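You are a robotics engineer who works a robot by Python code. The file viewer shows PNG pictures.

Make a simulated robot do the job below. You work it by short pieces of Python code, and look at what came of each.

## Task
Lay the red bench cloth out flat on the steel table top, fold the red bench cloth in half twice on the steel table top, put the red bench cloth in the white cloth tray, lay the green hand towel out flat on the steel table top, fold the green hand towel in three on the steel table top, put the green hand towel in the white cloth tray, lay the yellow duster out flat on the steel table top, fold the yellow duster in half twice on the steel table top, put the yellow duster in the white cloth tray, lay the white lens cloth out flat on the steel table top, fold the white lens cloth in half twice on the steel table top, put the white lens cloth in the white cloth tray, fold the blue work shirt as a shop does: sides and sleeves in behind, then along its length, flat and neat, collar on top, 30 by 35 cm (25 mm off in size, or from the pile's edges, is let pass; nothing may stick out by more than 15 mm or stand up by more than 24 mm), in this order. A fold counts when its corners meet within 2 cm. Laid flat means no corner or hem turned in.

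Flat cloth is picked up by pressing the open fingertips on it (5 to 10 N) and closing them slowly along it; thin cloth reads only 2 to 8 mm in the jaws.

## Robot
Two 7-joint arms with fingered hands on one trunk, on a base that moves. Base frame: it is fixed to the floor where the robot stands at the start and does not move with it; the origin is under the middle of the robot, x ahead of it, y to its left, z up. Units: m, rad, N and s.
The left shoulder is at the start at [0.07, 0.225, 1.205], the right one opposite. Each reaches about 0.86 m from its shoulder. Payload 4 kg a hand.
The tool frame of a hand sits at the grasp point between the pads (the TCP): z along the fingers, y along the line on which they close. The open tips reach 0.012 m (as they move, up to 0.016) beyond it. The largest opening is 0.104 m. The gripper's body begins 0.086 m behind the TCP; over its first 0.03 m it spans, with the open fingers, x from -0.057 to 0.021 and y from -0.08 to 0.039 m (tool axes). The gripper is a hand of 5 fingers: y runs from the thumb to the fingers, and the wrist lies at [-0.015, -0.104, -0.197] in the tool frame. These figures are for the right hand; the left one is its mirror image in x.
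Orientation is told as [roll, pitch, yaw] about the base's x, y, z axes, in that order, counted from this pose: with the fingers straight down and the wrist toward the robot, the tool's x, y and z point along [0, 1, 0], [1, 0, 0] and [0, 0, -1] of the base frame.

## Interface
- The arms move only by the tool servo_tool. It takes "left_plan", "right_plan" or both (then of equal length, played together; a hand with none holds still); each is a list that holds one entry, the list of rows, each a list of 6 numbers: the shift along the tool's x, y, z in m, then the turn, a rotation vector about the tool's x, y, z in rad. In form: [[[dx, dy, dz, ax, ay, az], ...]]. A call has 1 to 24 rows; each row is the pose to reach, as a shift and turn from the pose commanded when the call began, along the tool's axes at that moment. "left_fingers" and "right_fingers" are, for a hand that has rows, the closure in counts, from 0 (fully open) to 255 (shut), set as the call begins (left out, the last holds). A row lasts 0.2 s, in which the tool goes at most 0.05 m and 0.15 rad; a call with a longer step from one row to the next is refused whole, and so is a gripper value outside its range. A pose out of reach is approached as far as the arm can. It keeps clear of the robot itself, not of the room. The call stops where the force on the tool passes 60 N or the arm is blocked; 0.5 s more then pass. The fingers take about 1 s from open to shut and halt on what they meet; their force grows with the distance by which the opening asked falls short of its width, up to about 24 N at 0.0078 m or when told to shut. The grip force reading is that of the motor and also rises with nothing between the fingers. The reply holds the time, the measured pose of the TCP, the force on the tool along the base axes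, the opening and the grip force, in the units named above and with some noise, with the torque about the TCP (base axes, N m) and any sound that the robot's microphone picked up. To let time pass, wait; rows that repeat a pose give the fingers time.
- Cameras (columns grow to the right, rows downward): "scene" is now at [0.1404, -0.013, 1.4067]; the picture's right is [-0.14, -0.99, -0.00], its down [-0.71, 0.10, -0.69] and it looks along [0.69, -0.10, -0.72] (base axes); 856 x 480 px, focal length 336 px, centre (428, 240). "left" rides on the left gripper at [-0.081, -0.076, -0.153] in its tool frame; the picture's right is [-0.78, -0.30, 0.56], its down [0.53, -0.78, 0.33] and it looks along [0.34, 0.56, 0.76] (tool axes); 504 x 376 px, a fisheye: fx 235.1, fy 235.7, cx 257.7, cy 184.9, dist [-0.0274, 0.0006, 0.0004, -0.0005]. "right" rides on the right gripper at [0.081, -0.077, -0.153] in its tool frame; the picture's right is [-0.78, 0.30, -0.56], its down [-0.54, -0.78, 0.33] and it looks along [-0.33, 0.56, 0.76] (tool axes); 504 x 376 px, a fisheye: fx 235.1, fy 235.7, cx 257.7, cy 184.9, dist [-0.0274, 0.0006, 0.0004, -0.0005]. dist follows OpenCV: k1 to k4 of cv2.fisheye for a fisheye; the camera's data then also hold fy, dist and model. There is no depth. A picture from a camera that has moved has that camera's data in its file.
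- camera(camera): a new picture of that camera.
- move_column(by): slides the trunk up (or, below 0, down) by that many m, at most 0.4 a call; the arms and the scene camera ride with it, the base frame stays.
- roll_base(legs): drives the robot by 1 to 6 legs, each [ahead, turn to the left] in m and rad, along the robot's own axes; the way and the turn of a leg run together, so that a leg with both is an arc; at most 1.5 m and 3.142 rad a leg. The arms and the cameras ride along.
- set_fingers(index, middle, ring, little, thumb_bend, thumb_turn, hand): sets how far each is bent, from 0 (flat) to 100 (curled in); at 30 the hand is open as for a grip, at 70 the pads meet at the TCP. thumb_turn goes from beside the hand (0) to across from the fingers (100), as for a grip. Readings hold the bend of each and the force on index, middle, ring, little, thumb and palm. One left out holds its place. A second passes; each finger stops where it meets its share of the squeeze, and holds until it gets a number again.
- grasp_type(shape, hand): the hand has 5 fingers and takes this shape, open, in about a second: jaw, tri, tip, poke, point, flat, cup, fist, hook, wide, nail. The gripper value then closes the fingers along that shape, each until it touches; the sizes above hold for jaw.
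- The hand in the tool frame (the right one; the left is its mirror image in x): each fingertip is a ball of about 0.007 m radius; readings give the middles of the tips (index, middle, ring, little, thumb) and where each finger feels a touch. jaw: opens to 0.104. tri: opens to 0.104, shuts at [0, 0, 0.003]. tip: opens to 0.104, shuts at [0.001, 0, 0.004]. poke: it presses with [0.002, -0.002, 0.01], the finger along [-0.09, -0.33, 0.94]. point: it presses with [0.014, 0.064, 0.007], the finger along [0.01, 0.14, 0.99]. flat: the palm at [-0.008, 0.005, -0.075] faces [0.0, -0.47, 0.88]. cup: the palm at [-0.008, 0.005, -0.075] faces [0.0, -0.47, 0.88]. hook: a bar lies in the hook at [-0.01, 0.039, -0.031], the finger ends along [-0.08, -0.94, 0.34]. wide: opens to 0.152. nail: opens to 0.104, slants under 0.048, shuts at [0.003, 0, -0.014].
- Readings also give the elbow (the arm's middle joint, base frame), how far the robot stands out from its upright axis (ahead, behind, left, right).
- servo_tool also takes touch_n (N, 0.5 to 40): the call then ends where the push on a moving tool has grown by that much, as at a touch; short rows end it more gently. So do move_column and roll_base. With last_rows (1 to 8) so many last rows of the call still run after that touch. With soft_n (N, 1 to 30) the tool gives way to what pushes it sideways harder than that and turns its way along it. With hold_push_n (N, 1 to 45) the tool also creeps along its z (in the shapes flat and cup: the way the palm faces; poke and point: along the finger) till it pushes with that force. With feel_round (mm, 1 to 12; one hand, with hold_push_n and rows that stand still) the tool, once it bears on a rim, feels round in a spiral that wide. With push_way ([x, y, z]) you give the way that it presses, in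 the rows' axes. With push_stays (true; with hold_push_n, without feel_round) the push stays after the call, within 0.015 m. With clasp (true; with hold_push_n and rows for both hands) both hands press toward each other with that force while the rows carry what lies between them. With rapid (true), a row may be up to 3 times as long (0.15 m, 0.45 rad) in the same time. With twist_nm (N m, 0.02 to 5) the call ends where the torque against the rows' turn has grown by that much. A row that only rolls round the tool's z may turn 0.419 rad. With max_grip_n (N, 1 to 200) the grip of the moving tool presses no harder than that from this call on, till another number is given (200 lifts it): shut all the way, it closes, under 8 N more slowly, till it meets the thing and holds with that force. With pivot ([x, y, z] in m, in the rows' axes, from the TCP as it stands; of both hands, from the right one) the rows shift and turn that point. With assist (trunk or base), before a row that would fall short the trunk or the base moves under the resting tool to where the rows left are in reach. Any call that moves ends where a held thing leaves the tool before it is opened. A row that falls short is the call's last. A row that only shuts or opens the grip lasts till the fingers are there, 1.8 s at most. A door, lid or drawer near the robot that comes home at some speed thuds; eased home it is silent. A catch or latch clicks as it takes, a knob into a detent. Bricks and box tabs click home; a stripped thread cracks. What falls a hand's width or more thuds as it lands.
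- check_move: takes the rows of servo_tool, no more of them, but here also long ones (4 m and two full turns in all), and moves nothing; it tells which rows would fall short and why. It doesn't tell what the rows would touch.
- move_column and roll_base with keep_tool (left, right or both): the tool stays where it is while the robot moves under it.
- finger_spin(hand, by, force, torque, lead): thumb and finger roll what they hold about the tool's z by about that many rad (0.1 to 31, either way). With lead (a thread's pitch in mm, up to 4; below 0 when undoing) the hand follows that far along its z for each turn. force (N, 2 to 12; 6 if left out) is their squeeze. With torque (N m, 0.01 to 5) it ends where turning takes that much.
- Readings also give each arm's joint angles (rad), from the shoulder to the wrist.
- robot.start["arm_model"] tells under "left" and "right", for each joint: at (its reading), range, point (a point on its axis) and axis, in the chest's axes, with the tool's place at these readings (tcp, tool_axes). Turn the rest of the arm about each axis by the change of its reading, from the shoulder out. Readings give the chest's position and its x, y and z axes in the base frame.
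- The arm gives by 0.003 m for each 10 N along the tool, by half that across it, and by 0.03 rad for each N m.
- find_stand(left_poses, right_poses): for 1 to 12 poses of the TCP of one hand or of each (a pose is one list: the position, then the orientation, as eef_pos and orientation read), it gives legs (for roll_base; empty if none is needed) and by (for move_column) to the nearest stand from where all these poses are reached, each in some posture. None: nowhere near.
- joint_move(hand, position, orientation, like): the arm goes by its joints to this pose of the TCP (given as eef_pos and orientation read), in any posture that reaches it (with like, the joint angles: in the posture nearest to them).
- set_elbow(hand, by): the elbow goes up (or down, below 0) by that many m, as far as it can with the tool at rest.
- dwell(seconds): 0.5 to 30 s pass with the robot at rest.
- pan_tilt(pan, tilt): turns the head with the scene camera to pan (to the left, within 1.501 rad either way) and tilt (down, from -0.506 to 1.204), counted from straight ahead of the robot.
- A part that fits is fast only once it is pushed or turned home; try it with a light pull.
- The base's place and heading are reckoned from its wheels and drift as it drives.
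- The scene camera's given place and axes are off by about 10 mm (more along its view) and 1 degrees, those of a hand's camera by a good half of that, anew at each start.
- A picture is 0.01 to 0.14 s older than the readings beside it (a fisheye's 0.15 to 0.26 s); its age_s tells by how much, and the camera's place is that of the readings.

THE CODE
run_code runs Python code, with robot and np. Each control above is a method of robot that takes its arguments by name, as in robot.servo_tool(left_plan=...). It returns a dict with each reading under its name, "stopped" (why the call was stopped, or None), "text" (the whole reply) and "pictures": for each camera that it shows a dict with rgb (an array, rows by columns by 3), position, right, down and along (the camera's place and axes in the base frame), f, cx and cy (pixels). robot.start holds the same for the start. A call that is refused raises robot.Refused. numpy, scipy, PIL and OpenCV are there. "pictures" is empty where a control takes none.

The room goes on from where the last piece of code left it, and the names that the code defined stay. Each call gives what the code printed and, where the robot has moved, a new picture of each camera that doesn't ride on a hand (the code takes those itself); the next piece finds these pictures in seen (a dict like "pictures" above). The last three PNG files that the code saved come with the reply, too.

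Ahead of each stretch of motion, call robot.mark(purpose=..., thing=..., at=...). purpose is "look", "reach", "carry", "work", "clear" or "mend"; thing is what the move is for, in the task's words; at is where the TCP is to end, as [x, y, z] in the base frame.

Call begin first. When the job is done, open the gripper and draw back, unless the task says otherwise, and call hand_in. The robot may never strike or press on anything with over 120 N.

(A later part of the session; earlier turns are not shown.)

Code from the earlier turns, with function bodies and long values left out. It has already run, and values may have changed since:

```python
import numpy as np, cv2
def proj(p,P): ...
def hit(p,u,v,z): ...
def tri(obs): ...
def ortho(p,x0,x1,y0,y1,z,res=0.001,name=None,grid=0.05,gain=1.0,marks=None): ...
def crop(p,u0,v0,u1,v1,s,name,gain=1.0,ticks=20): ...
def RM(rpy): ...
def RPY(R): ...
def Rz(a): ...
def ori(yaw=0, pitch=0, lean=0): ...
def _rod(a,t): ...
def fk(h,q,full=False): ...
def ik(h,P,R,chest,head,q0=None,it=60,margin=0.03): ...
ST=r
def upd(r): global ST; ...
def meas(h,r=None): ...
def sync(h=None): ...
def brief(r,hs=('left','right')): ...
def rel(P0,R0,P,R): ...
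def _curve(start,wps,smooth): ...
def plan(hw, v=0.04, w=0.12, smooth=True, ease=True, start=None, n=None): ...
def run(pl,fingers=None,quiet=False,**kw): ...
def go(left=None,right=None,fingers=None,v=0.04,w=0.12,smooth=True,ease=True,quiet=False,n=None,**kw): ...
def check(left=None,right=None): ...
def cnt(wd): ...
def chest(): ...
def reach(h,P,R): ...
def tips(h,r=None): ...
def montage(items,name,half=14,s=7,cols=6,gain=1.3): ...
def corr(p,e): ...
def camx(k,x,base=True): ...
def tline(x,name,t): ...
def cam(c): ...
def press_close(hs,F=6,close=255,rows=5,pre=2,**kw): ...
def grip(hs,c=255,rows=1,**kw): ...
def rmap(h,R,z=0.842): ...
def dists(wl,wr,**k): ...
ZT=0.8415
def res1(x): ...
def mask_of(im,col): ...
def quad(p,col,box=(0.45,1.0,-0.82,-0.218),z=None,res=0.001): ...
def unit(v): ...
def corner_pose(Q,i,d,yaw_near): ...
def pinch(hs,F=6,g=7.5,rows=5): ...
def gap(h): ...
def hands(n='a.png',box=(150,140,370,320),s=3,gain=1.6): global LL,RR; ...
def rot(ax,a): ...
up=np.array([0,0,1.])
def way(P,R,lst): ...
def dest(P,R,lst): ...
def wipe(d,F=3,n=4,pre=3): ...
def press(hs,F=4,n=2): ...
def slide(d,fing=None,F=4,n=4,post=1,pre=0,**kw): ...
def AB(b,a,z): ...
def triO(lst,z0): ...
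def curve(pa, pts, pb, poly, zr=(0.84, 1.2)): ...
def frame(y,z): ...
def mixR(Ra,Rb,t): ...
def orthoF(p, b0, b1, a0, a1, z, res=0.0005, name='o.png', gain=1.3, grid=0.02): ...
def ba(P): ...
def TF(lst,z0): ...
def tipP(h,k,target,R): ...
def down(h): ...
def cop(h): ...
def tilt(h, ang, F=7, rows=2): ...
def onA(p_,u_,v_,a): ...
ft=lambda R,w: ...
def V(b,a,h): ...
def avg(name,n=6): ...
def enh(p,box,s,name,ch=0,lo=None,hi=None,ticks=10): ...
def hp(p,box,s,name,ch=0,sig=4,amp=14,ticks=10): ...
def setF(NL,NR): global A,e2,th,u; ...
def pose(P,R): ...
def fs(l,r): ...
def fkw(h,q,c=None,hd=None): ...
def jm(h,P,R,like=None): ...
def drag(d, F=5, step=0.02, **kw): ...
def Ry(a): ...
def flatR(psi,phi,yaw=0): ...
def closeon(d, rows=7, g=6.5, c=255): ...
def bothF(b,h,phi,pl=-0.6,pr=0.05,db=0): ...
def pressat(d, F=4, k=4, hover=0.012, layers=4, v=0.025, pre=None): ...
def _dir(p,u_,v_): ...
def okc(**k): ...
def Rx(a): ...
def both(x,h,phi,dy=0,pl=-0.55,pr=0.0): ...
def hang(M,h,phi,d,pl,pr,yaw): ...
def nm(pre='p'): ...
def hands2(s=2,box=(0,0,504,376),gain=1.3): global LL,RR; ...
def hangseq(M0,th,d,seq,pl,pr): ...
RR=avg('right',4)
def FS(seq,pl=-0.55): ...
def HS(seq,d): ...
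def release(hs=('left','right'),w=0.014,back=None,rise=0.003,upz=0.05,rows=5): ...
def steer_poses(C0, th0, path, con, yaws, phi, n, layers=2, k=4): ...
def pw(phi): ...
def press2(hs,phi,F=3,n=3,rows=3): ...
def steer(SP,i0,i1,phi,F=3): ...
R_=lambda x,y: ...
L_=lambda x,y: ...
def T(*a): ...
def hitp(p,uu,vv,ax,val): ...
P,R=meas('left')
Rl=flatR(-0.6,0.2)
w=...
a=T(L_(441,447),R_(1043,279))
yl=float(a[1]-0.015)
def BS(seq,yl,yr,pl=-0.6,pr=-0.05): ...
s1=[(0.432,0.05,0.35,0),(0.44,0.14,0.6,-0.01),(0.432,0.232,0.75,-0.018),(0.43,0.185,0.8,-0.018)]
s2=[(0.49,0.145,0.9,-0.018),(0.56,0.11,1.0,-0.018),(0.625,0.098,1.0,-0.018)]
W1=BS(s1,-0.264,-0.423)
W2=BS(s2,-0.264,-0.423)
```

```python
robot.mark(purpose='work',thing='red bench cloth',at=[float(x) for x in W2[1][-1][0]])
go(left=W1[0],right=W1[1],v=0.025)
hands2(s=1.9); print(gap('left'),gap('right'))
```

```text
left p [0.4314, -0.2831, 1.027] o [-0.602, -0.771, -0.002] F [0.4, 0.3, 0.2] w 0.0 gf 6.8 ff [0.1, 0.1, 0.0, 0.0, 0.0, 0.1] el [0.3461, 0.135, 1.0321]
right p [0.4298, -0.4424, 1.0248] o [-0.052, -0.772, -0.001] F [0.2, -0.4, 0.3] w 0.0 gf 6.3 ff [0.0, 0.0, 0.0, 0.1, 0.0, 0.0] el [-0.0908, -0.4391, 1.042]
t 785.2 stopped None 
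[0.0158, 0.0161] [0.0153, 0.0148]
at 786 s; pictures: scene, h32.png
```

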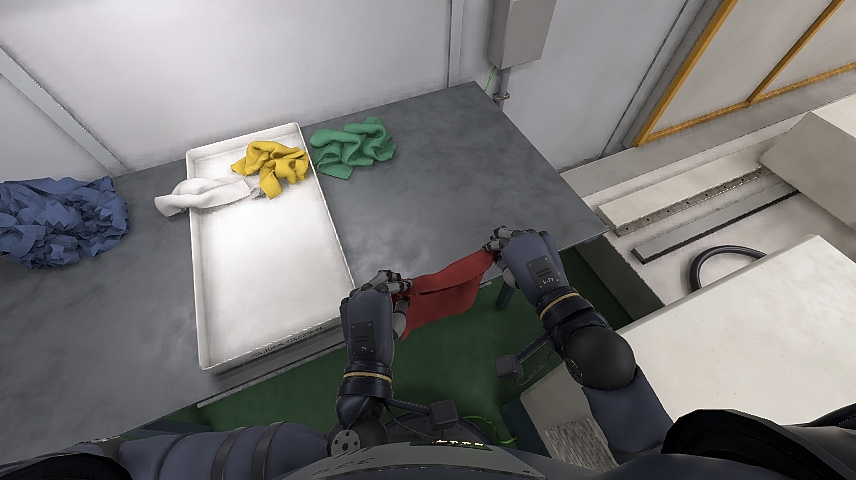

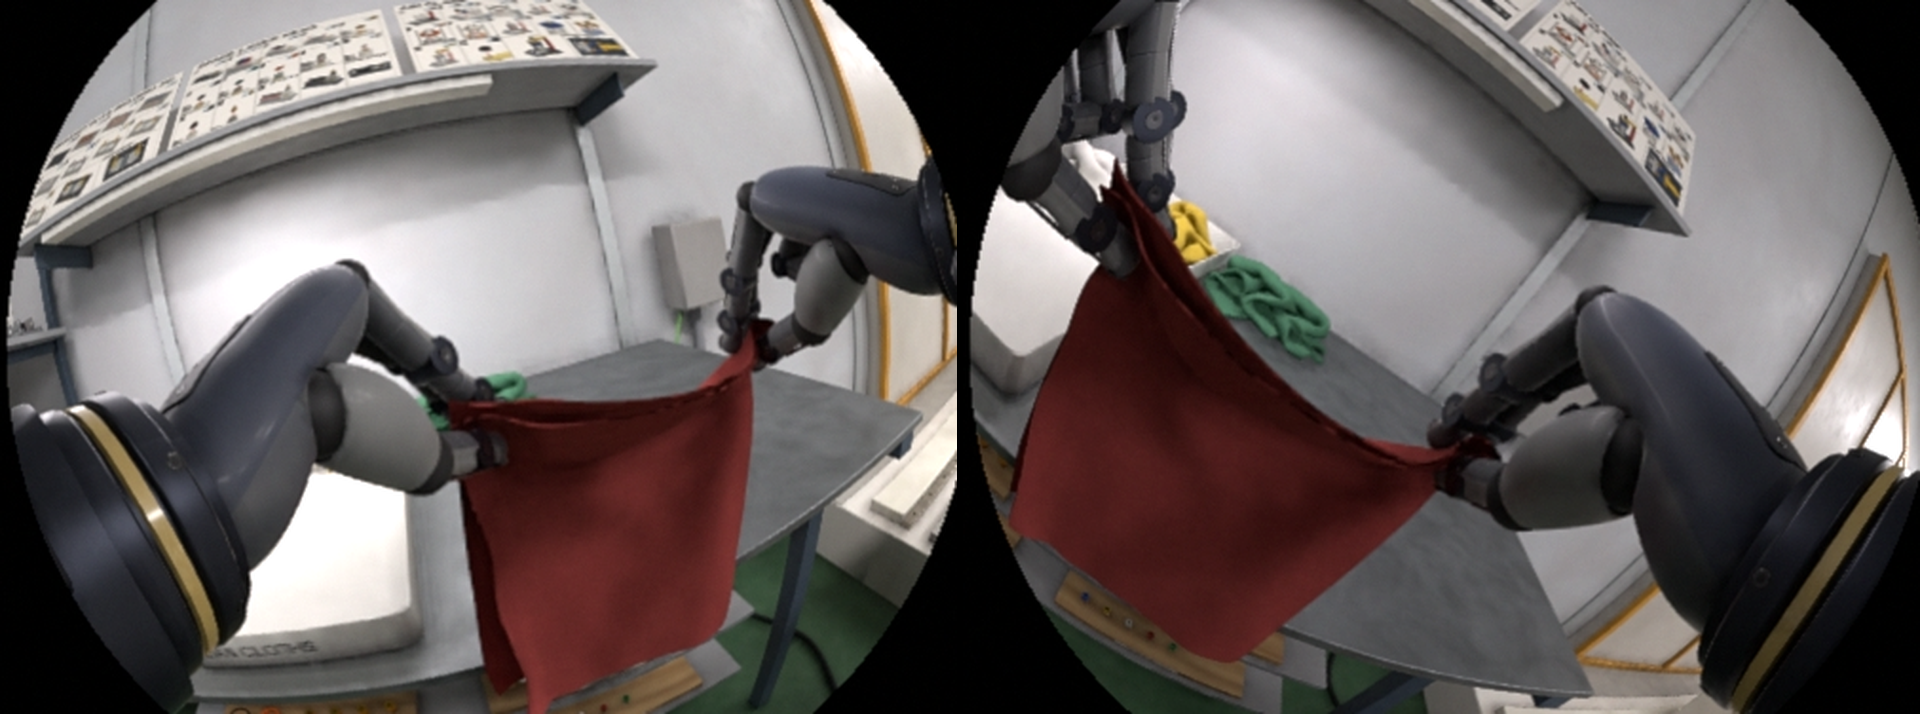

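```python
go(left=W2[0],right=W2[1],v=0.022)
hands2(s=1.9); p=cam('scene'); crop(p,320,180,560,360,4,nm('c')); print(gap('left'),gap('right'))
```

```text
left p [0.6237, -0.2824, 0.9411] o [-0.598, -0.571, -0.006] F [-0.6, -0.6, 0.0] w 0.0 gf 6.4 ff [0.1, 0.0, 0.0, 0.0, 0.0, 0.1] el [0.4235, 0.1465, 1.0736]
right p [0.6267, -0.4417, 0.9373] o [-0.048, -0.57, 0.001] F [0.7, -0.3, 0.3] w 0.0 gf 6.2 ff [0.0, 0.2, 0.0, 0.0, 0.1, 0.1] el [0.1272, -0.4837, 0.999]
t 789.7 stopped None 
[0.0158, 0.0161] [0.0153, 0.0148]
at 790 s; pictures: scene, h33.png, c34.png
```

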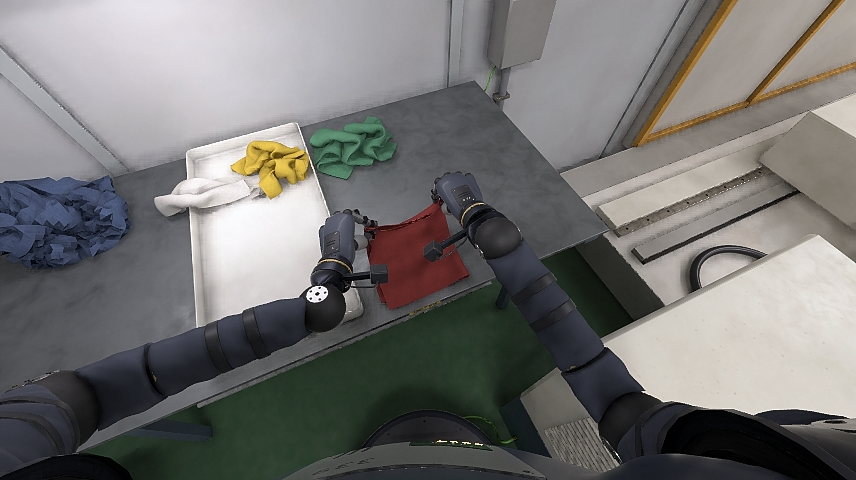

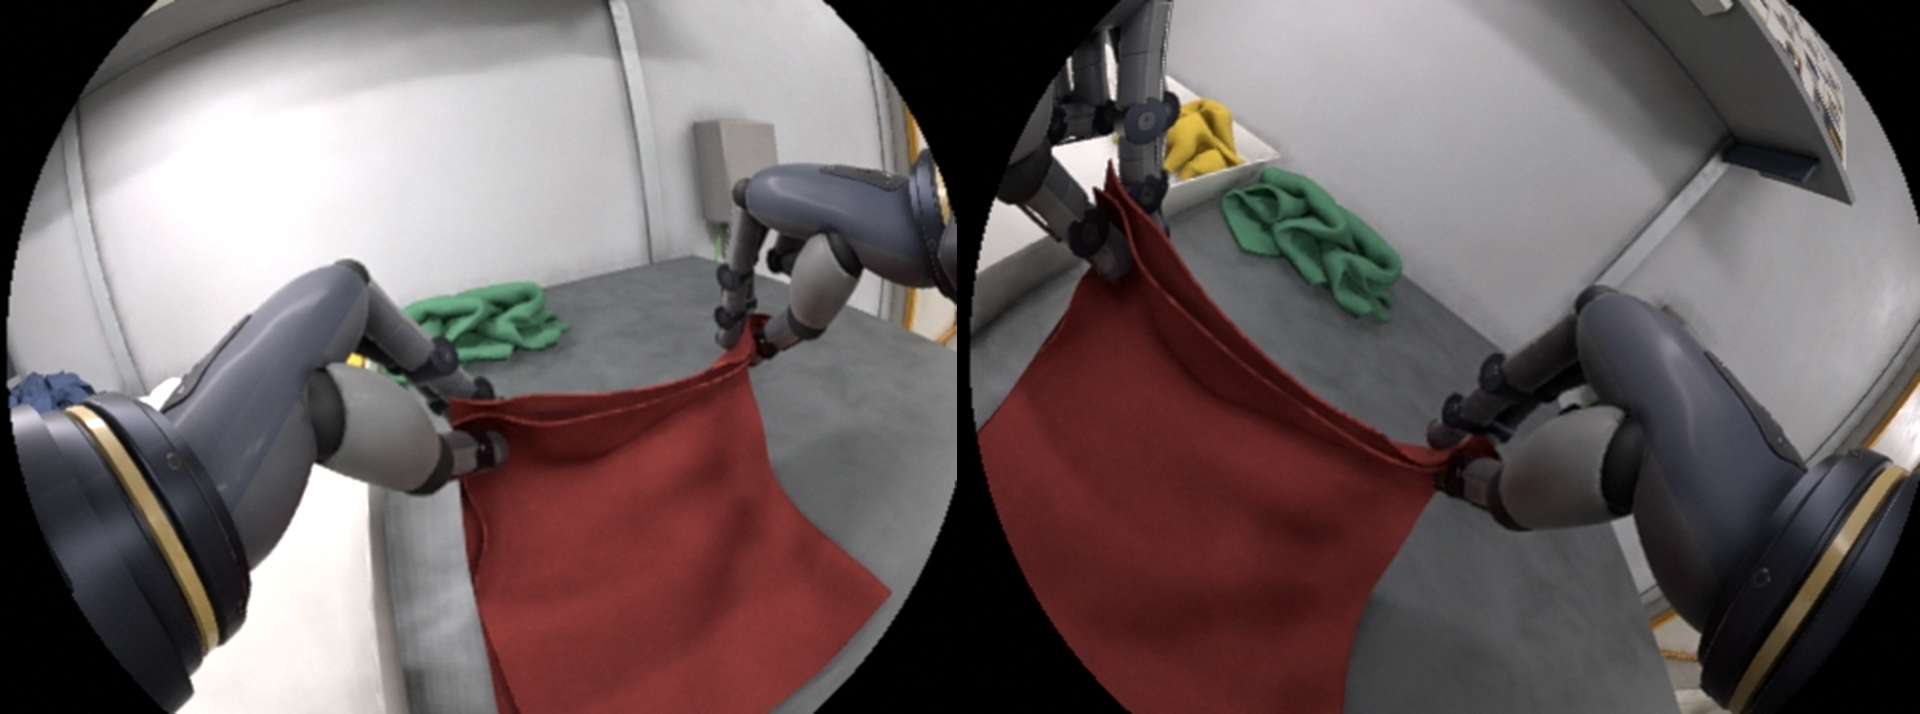

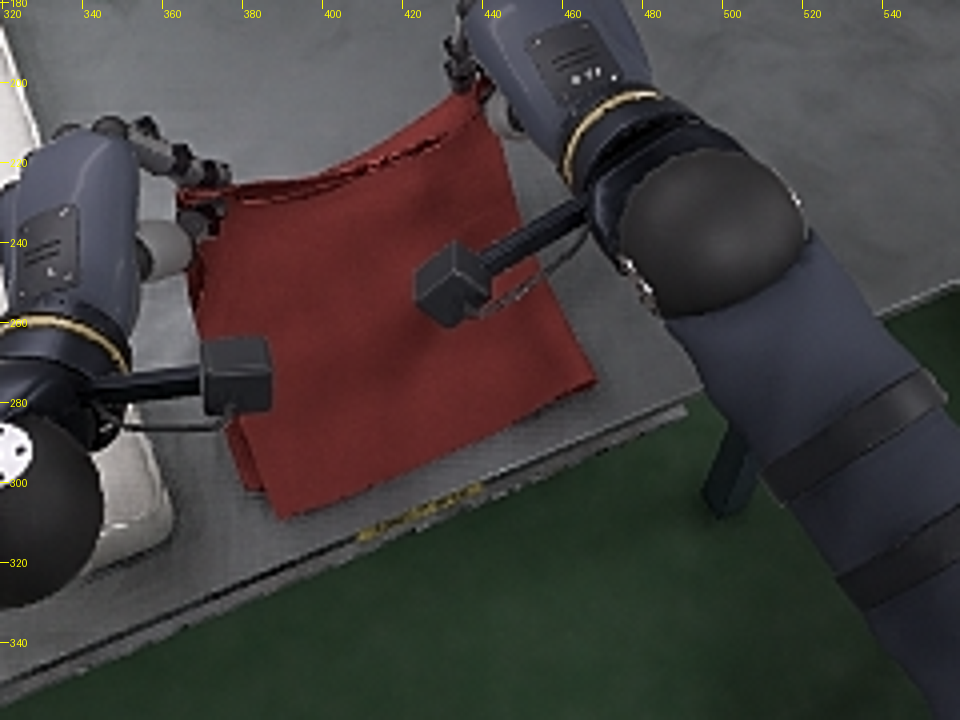

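```python
p=avg('scene',6); crop(p,365,270,420,320,16,nm('c'),gain=1.8)
cA=hit(p,390,309.3,ZT+0.004); cB=hit(p,380.6,301.8,ZT+0.002); cR=hit(p,468.5,274.5,ZT+0.005)
print(cA,cB,cR,np.linalg.norm(cA-cB),np.linalg.norm(cA-cR),np.linalg.norm(cB-cR))
ortho(p,0.43,0.68,-0.5,-0.22,ZT+0.003,name=nm('o'),res=0.0003,gain=1.6)
```

```text
[ 0.4766 -0.2601  0.8455] [ 0.5009 -0.2482  0.8435] [ 0.4804 -0.4437  0.8465] 0.02719126681966776 0.18367149389603682 0.19666906537229997
at 790 s; pictures: c35.png, o36.png
```

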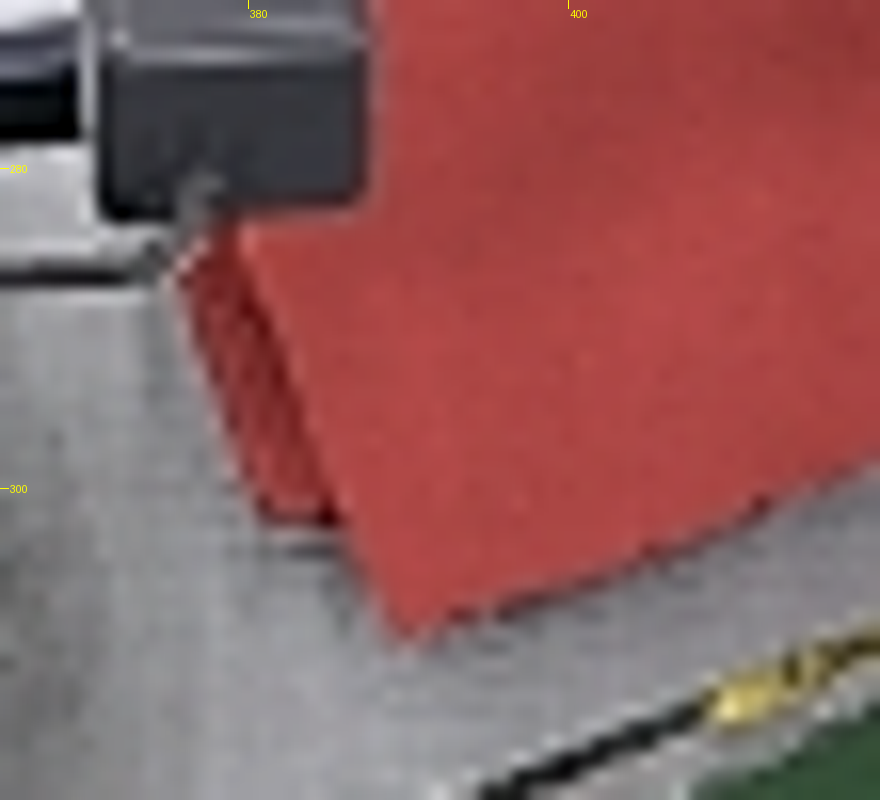

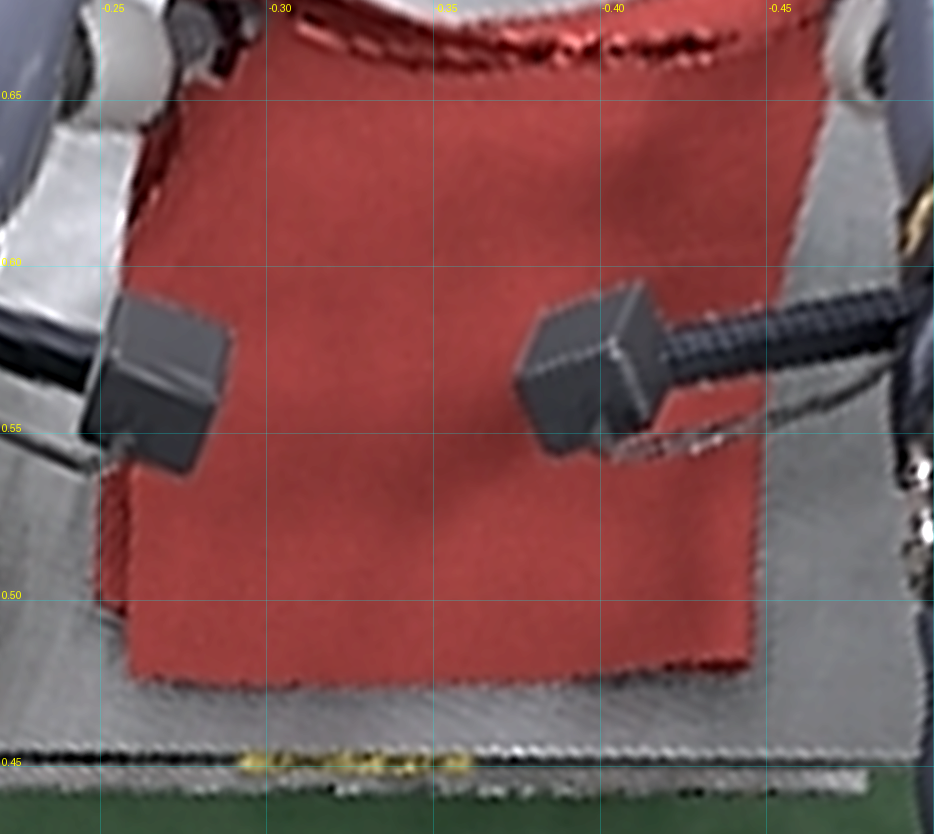

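```python
LL=avg('left',4);RR=avg('right',4)
hB=T(L_(449,400),R_(1113,162)); hA=T(L_(452,420),R_(1097,192)); tp=tips('left'); pin=(tp[4]*2+tp[0]+tp[1])/4
print(np.linalg.norm(hB-pin),np.linalg.norm(hA-pin),pin)
crop(LL,225,195,305,376,5,nm('c'),gain=2); crop(RR,0,70,130,240,6,nm('c'),gain=2)
```

```text
[ 0.6056 -0.2725  0.9622] [0.0001, 0.0001]
[ 0.6053 -0.2716  0.9518] [0.0014, 0.0014]
0.03296831558043283 0.02569900128654515 [ 0.6203 -0.2842  0.9352]
at 790 s; pictures: c37.png, c38.png
```

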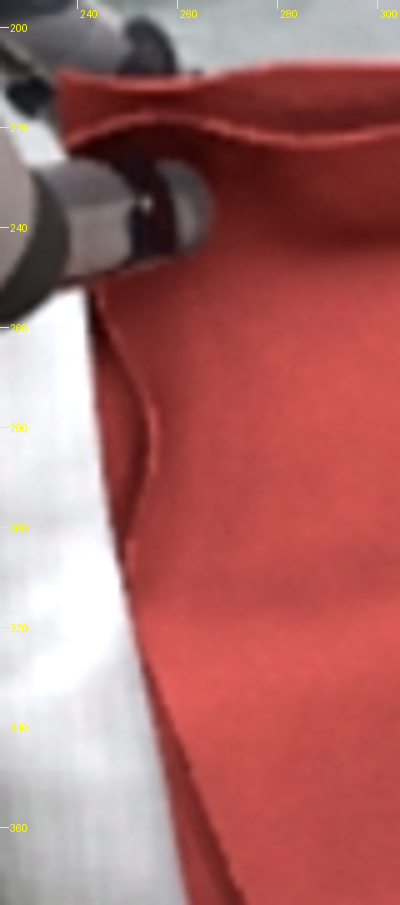

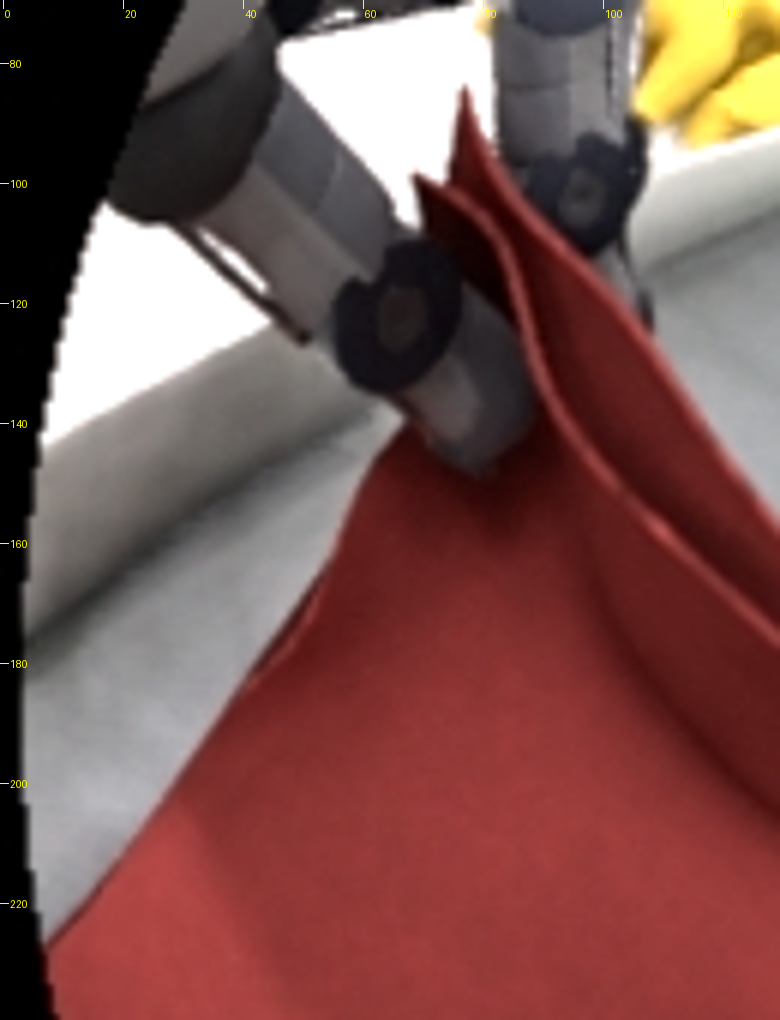

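```python
s1=[(0.56,0.15,0.95,-0.018),(0.49,0.225,0.8,-0.018),(0.425,0.245,0.7,-0.02),(0.405,0.215,0.7,-0.02)]
W1=BS(s1,-0.263,-0.425,pl=-0.7,pr=0.05)
print(okc(left=W1[0],right=W1[1]))
if okc(left=W1[0],right=W1[1]):
    robot.mark(purpose='mend',thing='red bench cloth',at=[float(x) for x in W1[1][-1][0]])
    go(left=W1[0],right=W1[1],v=0.022)
    upd(robot.dwell(seconds=0.5))
    hands2(s=1.9); p=cam('scene'); crop(p,340,200,580,380,4,nm('c'),gain=1.5); print(gap('left'),gap('right'))
```

```text
True
SHORT left 0.0263 0.007
SHORT right 0.0293 0.006
left p [0.4164, -0.2837, 1.0802] o [-0.689, -0.871, -0.008] F [0.0, -0.5, 0.1] w 0.0 gf 6.6 ff [0.1, 0.0, 0.0, 0.0, 0.0, 0.0] el [0.3508, 0.1396, 1.0306]
right p [0.4227, -0.4465, 1.0798] o [0.056, -0.866, -0.003] F [-0.5, 0.1, 0.2] w 0.0 gf 6.3 ff [0.0, 0.1, 0.0, 0.0, 0.0, 0.1] el [-0.0956, -0.5101, 1.065]
t 793.2 stopped None 
[0.0149, 0.0161] [0.0153, 0.0148]
at 796 s; pictures: scene, h39.png, c40.png
```

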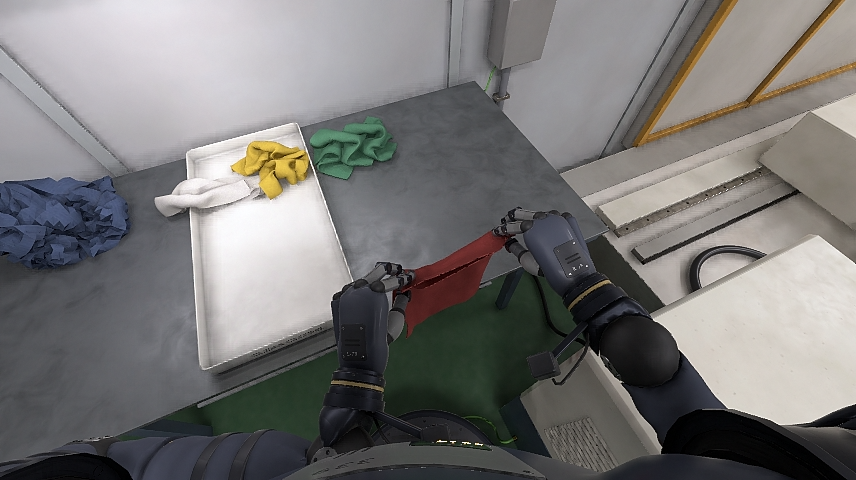

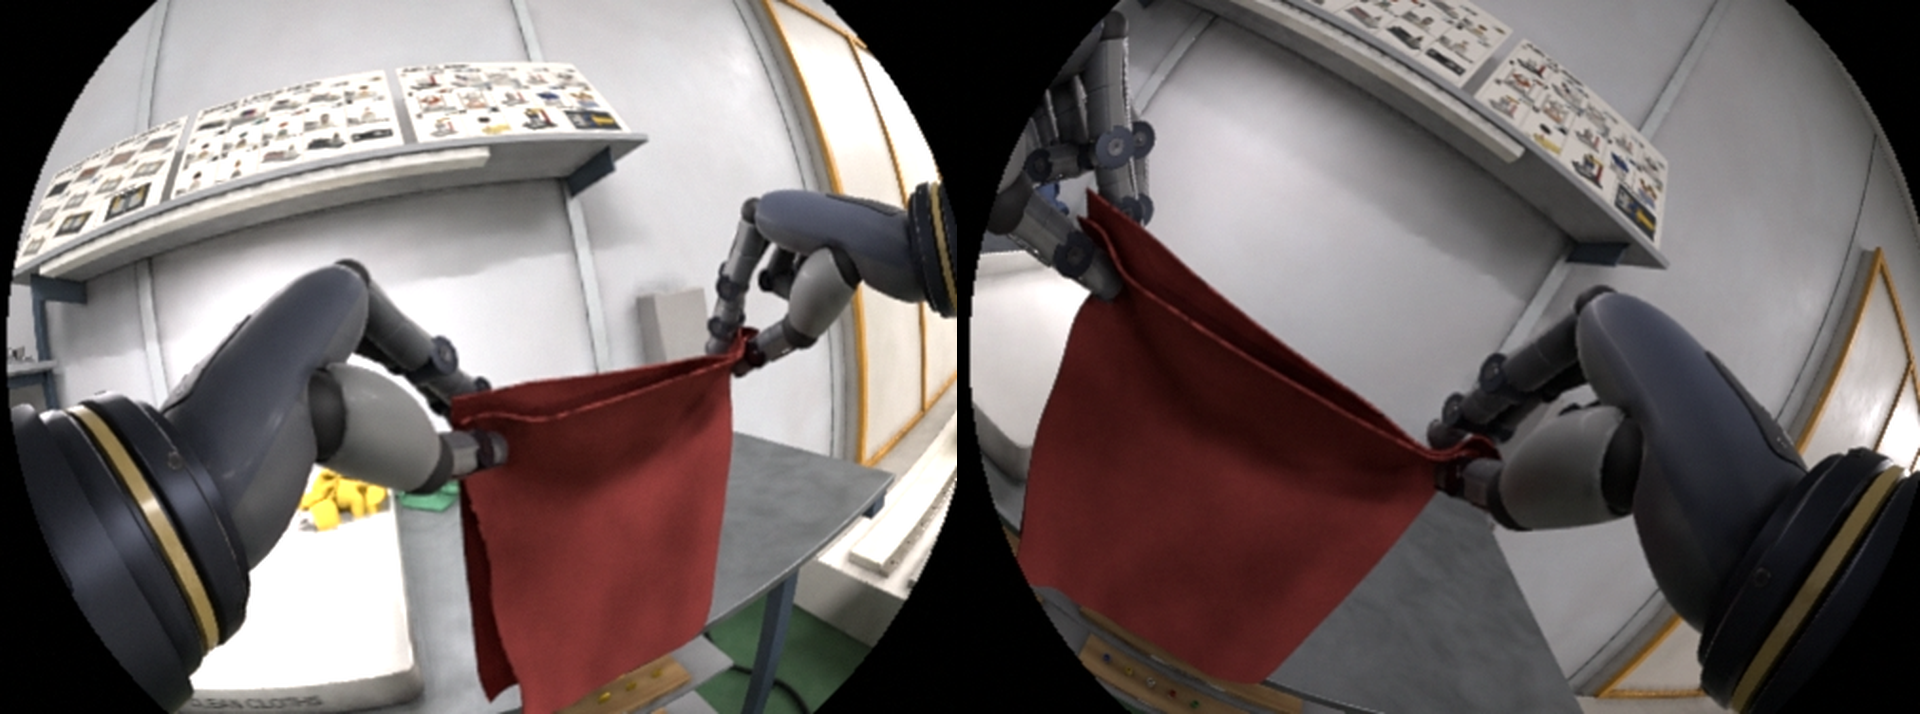

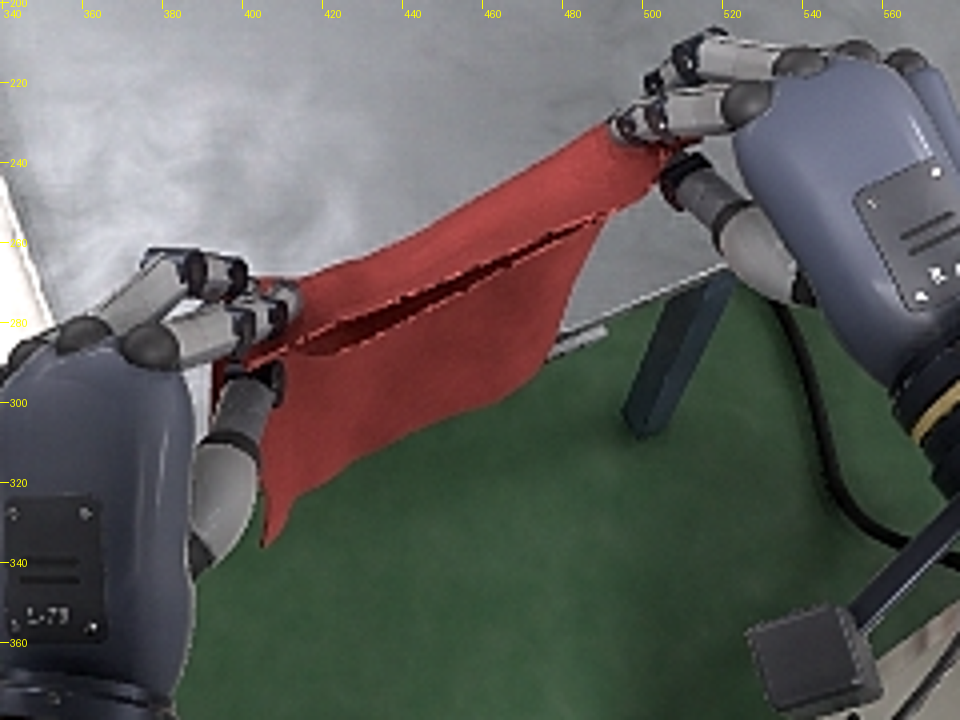

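```python
sync()
LL=avg('left',4);RR=avg('right',4);p=avg('scene',3)
for y in (-0.255,-0.265,-0.275): print(y,hitp(*L_(493,700),1,y).round(3),hitp(*L_(478,675),1,y).round(3),hitp(p,405.5,336.5,1,y).round(3))
crop(LL,225,240,390,376,6,nm('c'),gain=2); crop(RR,10,220,180,376,6,nm('c'),gain=2.5)
print(hitp(*L_(703,635),1,-0.45),hitp(p,475,293,1,-0.45))
```

```text
-0.255 [ 0.372 -0.255  0.955] [ 0.532 -0.255  0.811] [ 0.343 -0.255  1.067]
-0.265 [ 0.647 -0.265  0.631] [ 1.109 -0.265  0.218] [ 0.396 -0.265  0.897]
-0.275 [ 0.923 -0.275  0.308] [ 1.686 -0.275 -0.375] [ 0.449 -0.275  0.728]
[ 0.462  -0.45    0.8146] [ 0.4522 -0.45    0.8023]
at 796 s; pictures: c41.png, c42.png
```

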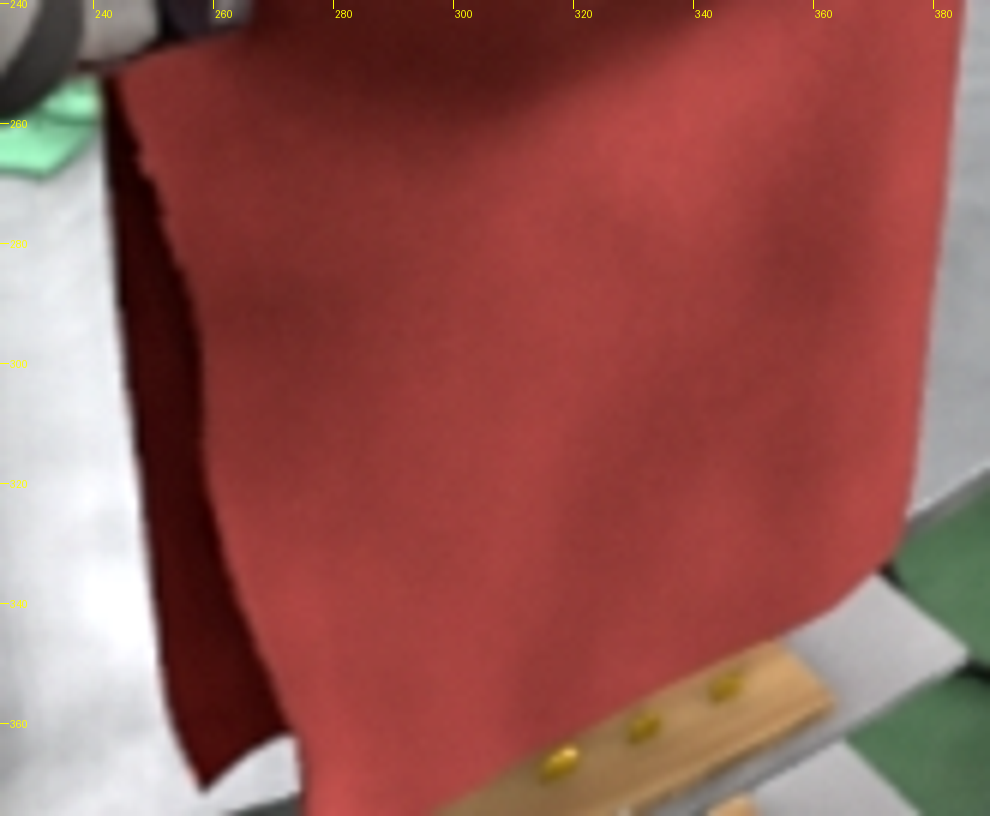

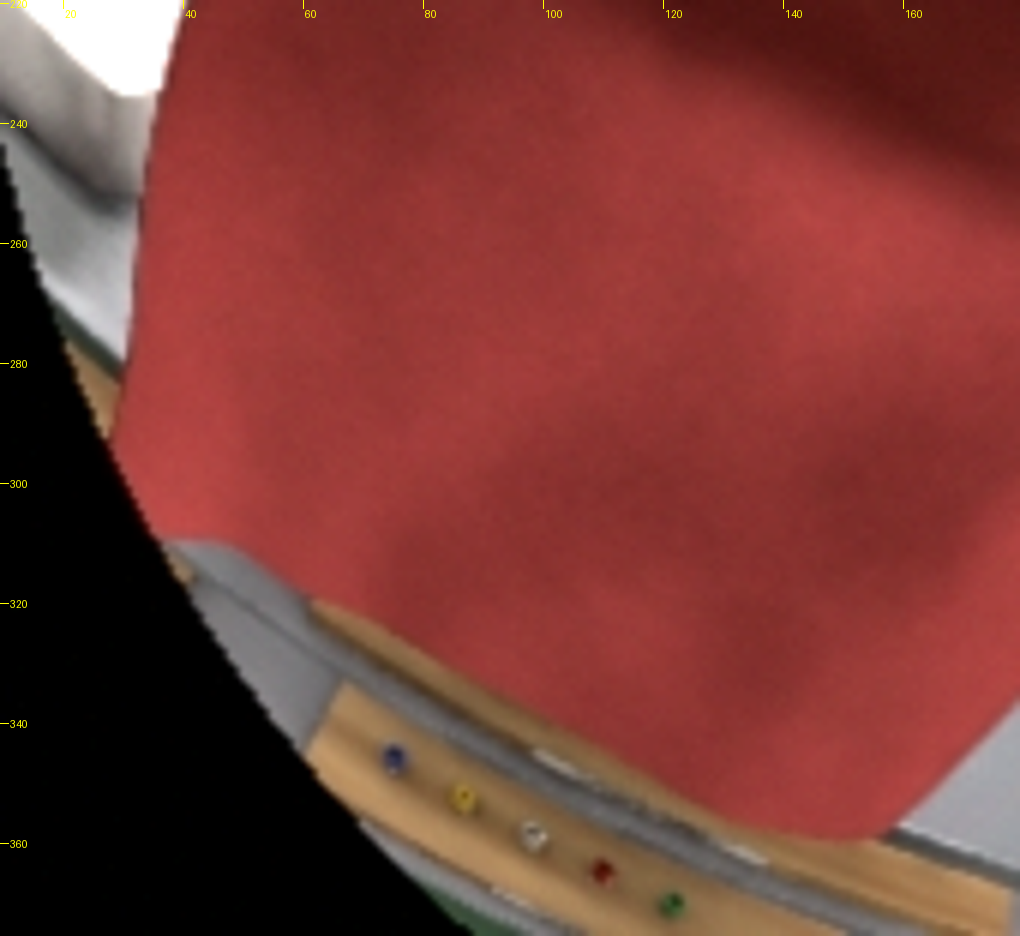

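```python
print(ST['left_joint angles'],ST['right_joint angles'])
for dy in (-0.02,-0.07,-0.12):
  for ph in (0.6,0.85):
    l=[pl for pl in (-0.6,-0.8,-1.0) if okc(left=BS([(0.375,0.235,ph,dy),(0.375,0.15,ph,dy)],-0.263,-0.425,pl=pl)[0])]
    r=[pr for pr in (0.0,0.25,0.5) if okc(right=BS([(0.375,0.235,ph,dy),(0.375,0.15,ph,dy)],-0.263,-0.425,pr=pr)[1])]
    print(dy,ph,l,r)
```

```text
[0.182, 0.552, -1.524, 2.372, -1.379, -1.395, 1.749] [-0.539, 0.517, -0.145, 2.512, 0.044, -0.349, 0.347]
-0.02 0.6 [-0.6, -0.8, -1.0] [0.0, 0.25, 0.5]
-0.02 0.85 [-1.0] [0.5]
-0.07 0.6 [-0.6, -0.8, -1.0] [0.0, 0.25, 0.5]
-0.07 0.85 [-1.0] [0.25, 0.5]
-0.12 0.6 [-0.6, -0.8, -1.0] [0.0, 0.25, 0.5]
-0.12 0.85 [-1.0] [0.25, 0.5]
at 796 s; pictures: scene
```

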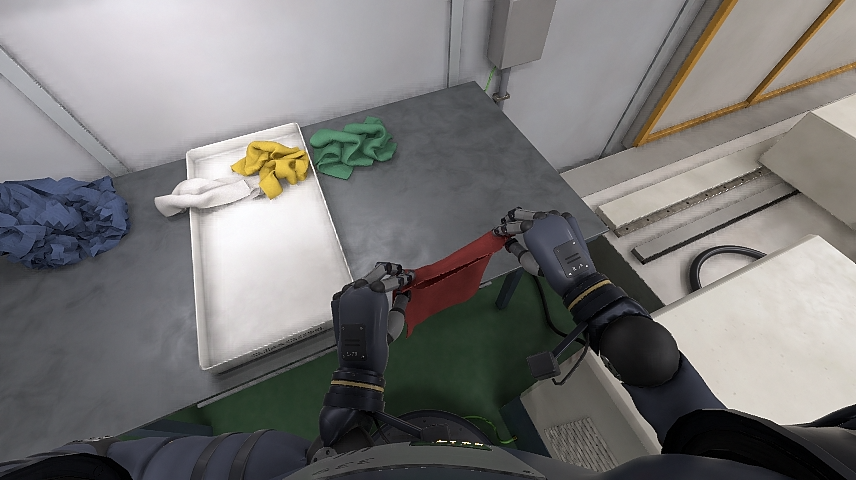

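```python
def BS2(seq,yl,yr):
    WL=[];WR=[]
    for x,h_,ph,dy,pl,pr in seq:
        WL.append((np.array([x,yl+dy,ZT+h_]),flatR(pl,ph))); WR.append((np.array([x,yr+dy,ZT+h_]),flatR(pr,ph)))
    return WL,WR
s1=[(0.395,0.236,0.65,-0.035,-0.85,0.3),(0.385,0.21,0.68,-0.04,-0.9,0.35),(0.395,0.168,0.72,-0.04,-0.85,0.3)]
s2=[(0.47,0.14,0.88,-0.033,-0.7,0.2),(0.555,0.108,1.0,-0.025,-0.62,0.1),(0.628,0.096,1.0,-0.022,-0.6,0.08)]
W1=BS2(s1,-0.264,-0.423); W2=BS2(s2,-0.264,-0.423)
if okc(left=W1[0]+W2[0],right=W1[1]+W2[1]):
    go(left=W1[0],right=W1[1],v=0.018)
    hands2(s=1.9)
```

```text
left p [0.394, -0.3039, 1.0089] o [-0.854, -0.849, 0.002] F [-0.4, 0.3, 0.4] w 0.0 gf 6.6 ff [0.1, 0.0, 0.1, 0.0, 0.0, 0.1] el [0.3482, 0.1429, 1.0336]
right p [0.3985, -0.4624, 1.0097] o [0.308, -0.863, -0.003] F [0.7, -0.7, 0.5] w 0.0 gf 6.4 ff [0.1, 0.0, 0.0, 0.0, 0.0, 0.0] el [-0.1055, -0.5879, 1.1198]
t 798.6 stopped None
at 799 s; pictures: scene, h43.png
```

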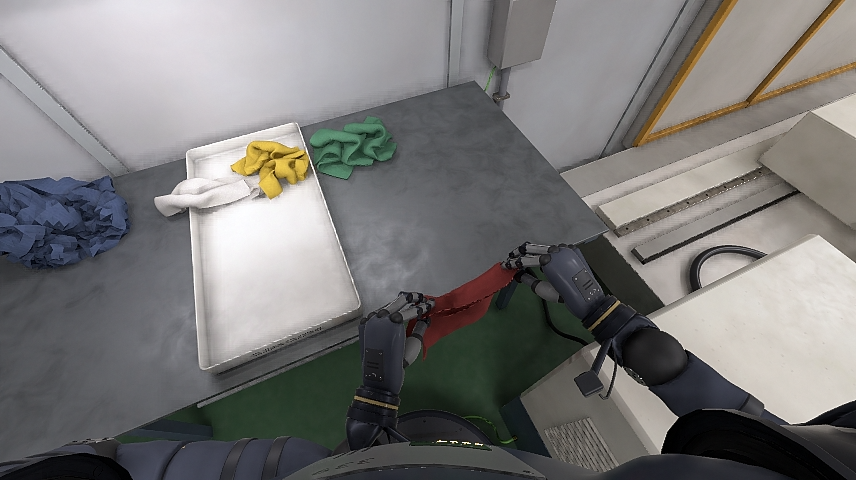

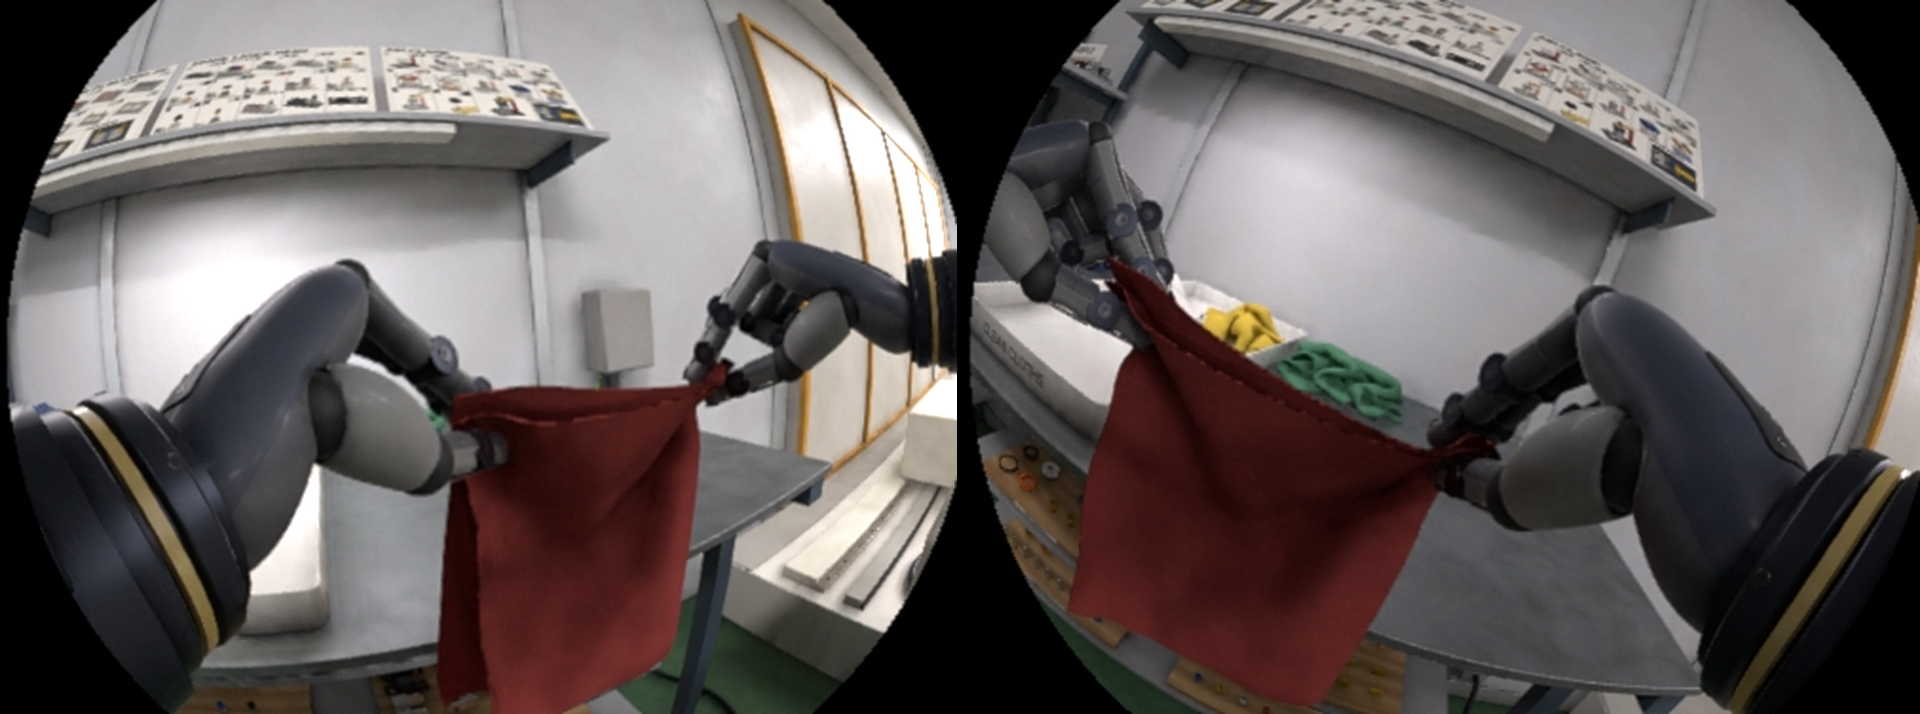

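```python
robot.mark(purpose='work',thing='red bench cloth',at=[float(x) for x in W2[1][-1][0]])
go(left=W2[0],right=W2[1],v=0.018)
hands2(s=1.9); p=avg('scene',4); ortho(p,0.43,0.68,-0.5,-0.22,ZT+0.003,name=nm('o'),res=0.0003,gain=1.6); print(gap('left'),gap('right'))
```

```text
left p [0.6273, -0.2884, 0.9371] o [-0.604, -0.576, -0.003] F [0.1, 0.4, -1.3] w 0.0 gf 6.8 ff [0.0, 0.1, 0.0, 0.0, 0.0, 0.1] el [0.4293, 0.1408, 1.0773]
right p [0.6281, -0.444, 0.9382] o [0.084, -0.579, -0.002] F [0.8, 0.2, -0.1] w 0.0 gf 6.3 ff [0.0, 0.1, 0.1, 0.0, 0.1, 0.0] el [0.1308, -0.5341, 1.0192]
t 802.8 stopped None 
[0.0149, 0.0161] [0.0157, 0.0148]
at 803 s; pictures: scene, h44.png, o45.png
```

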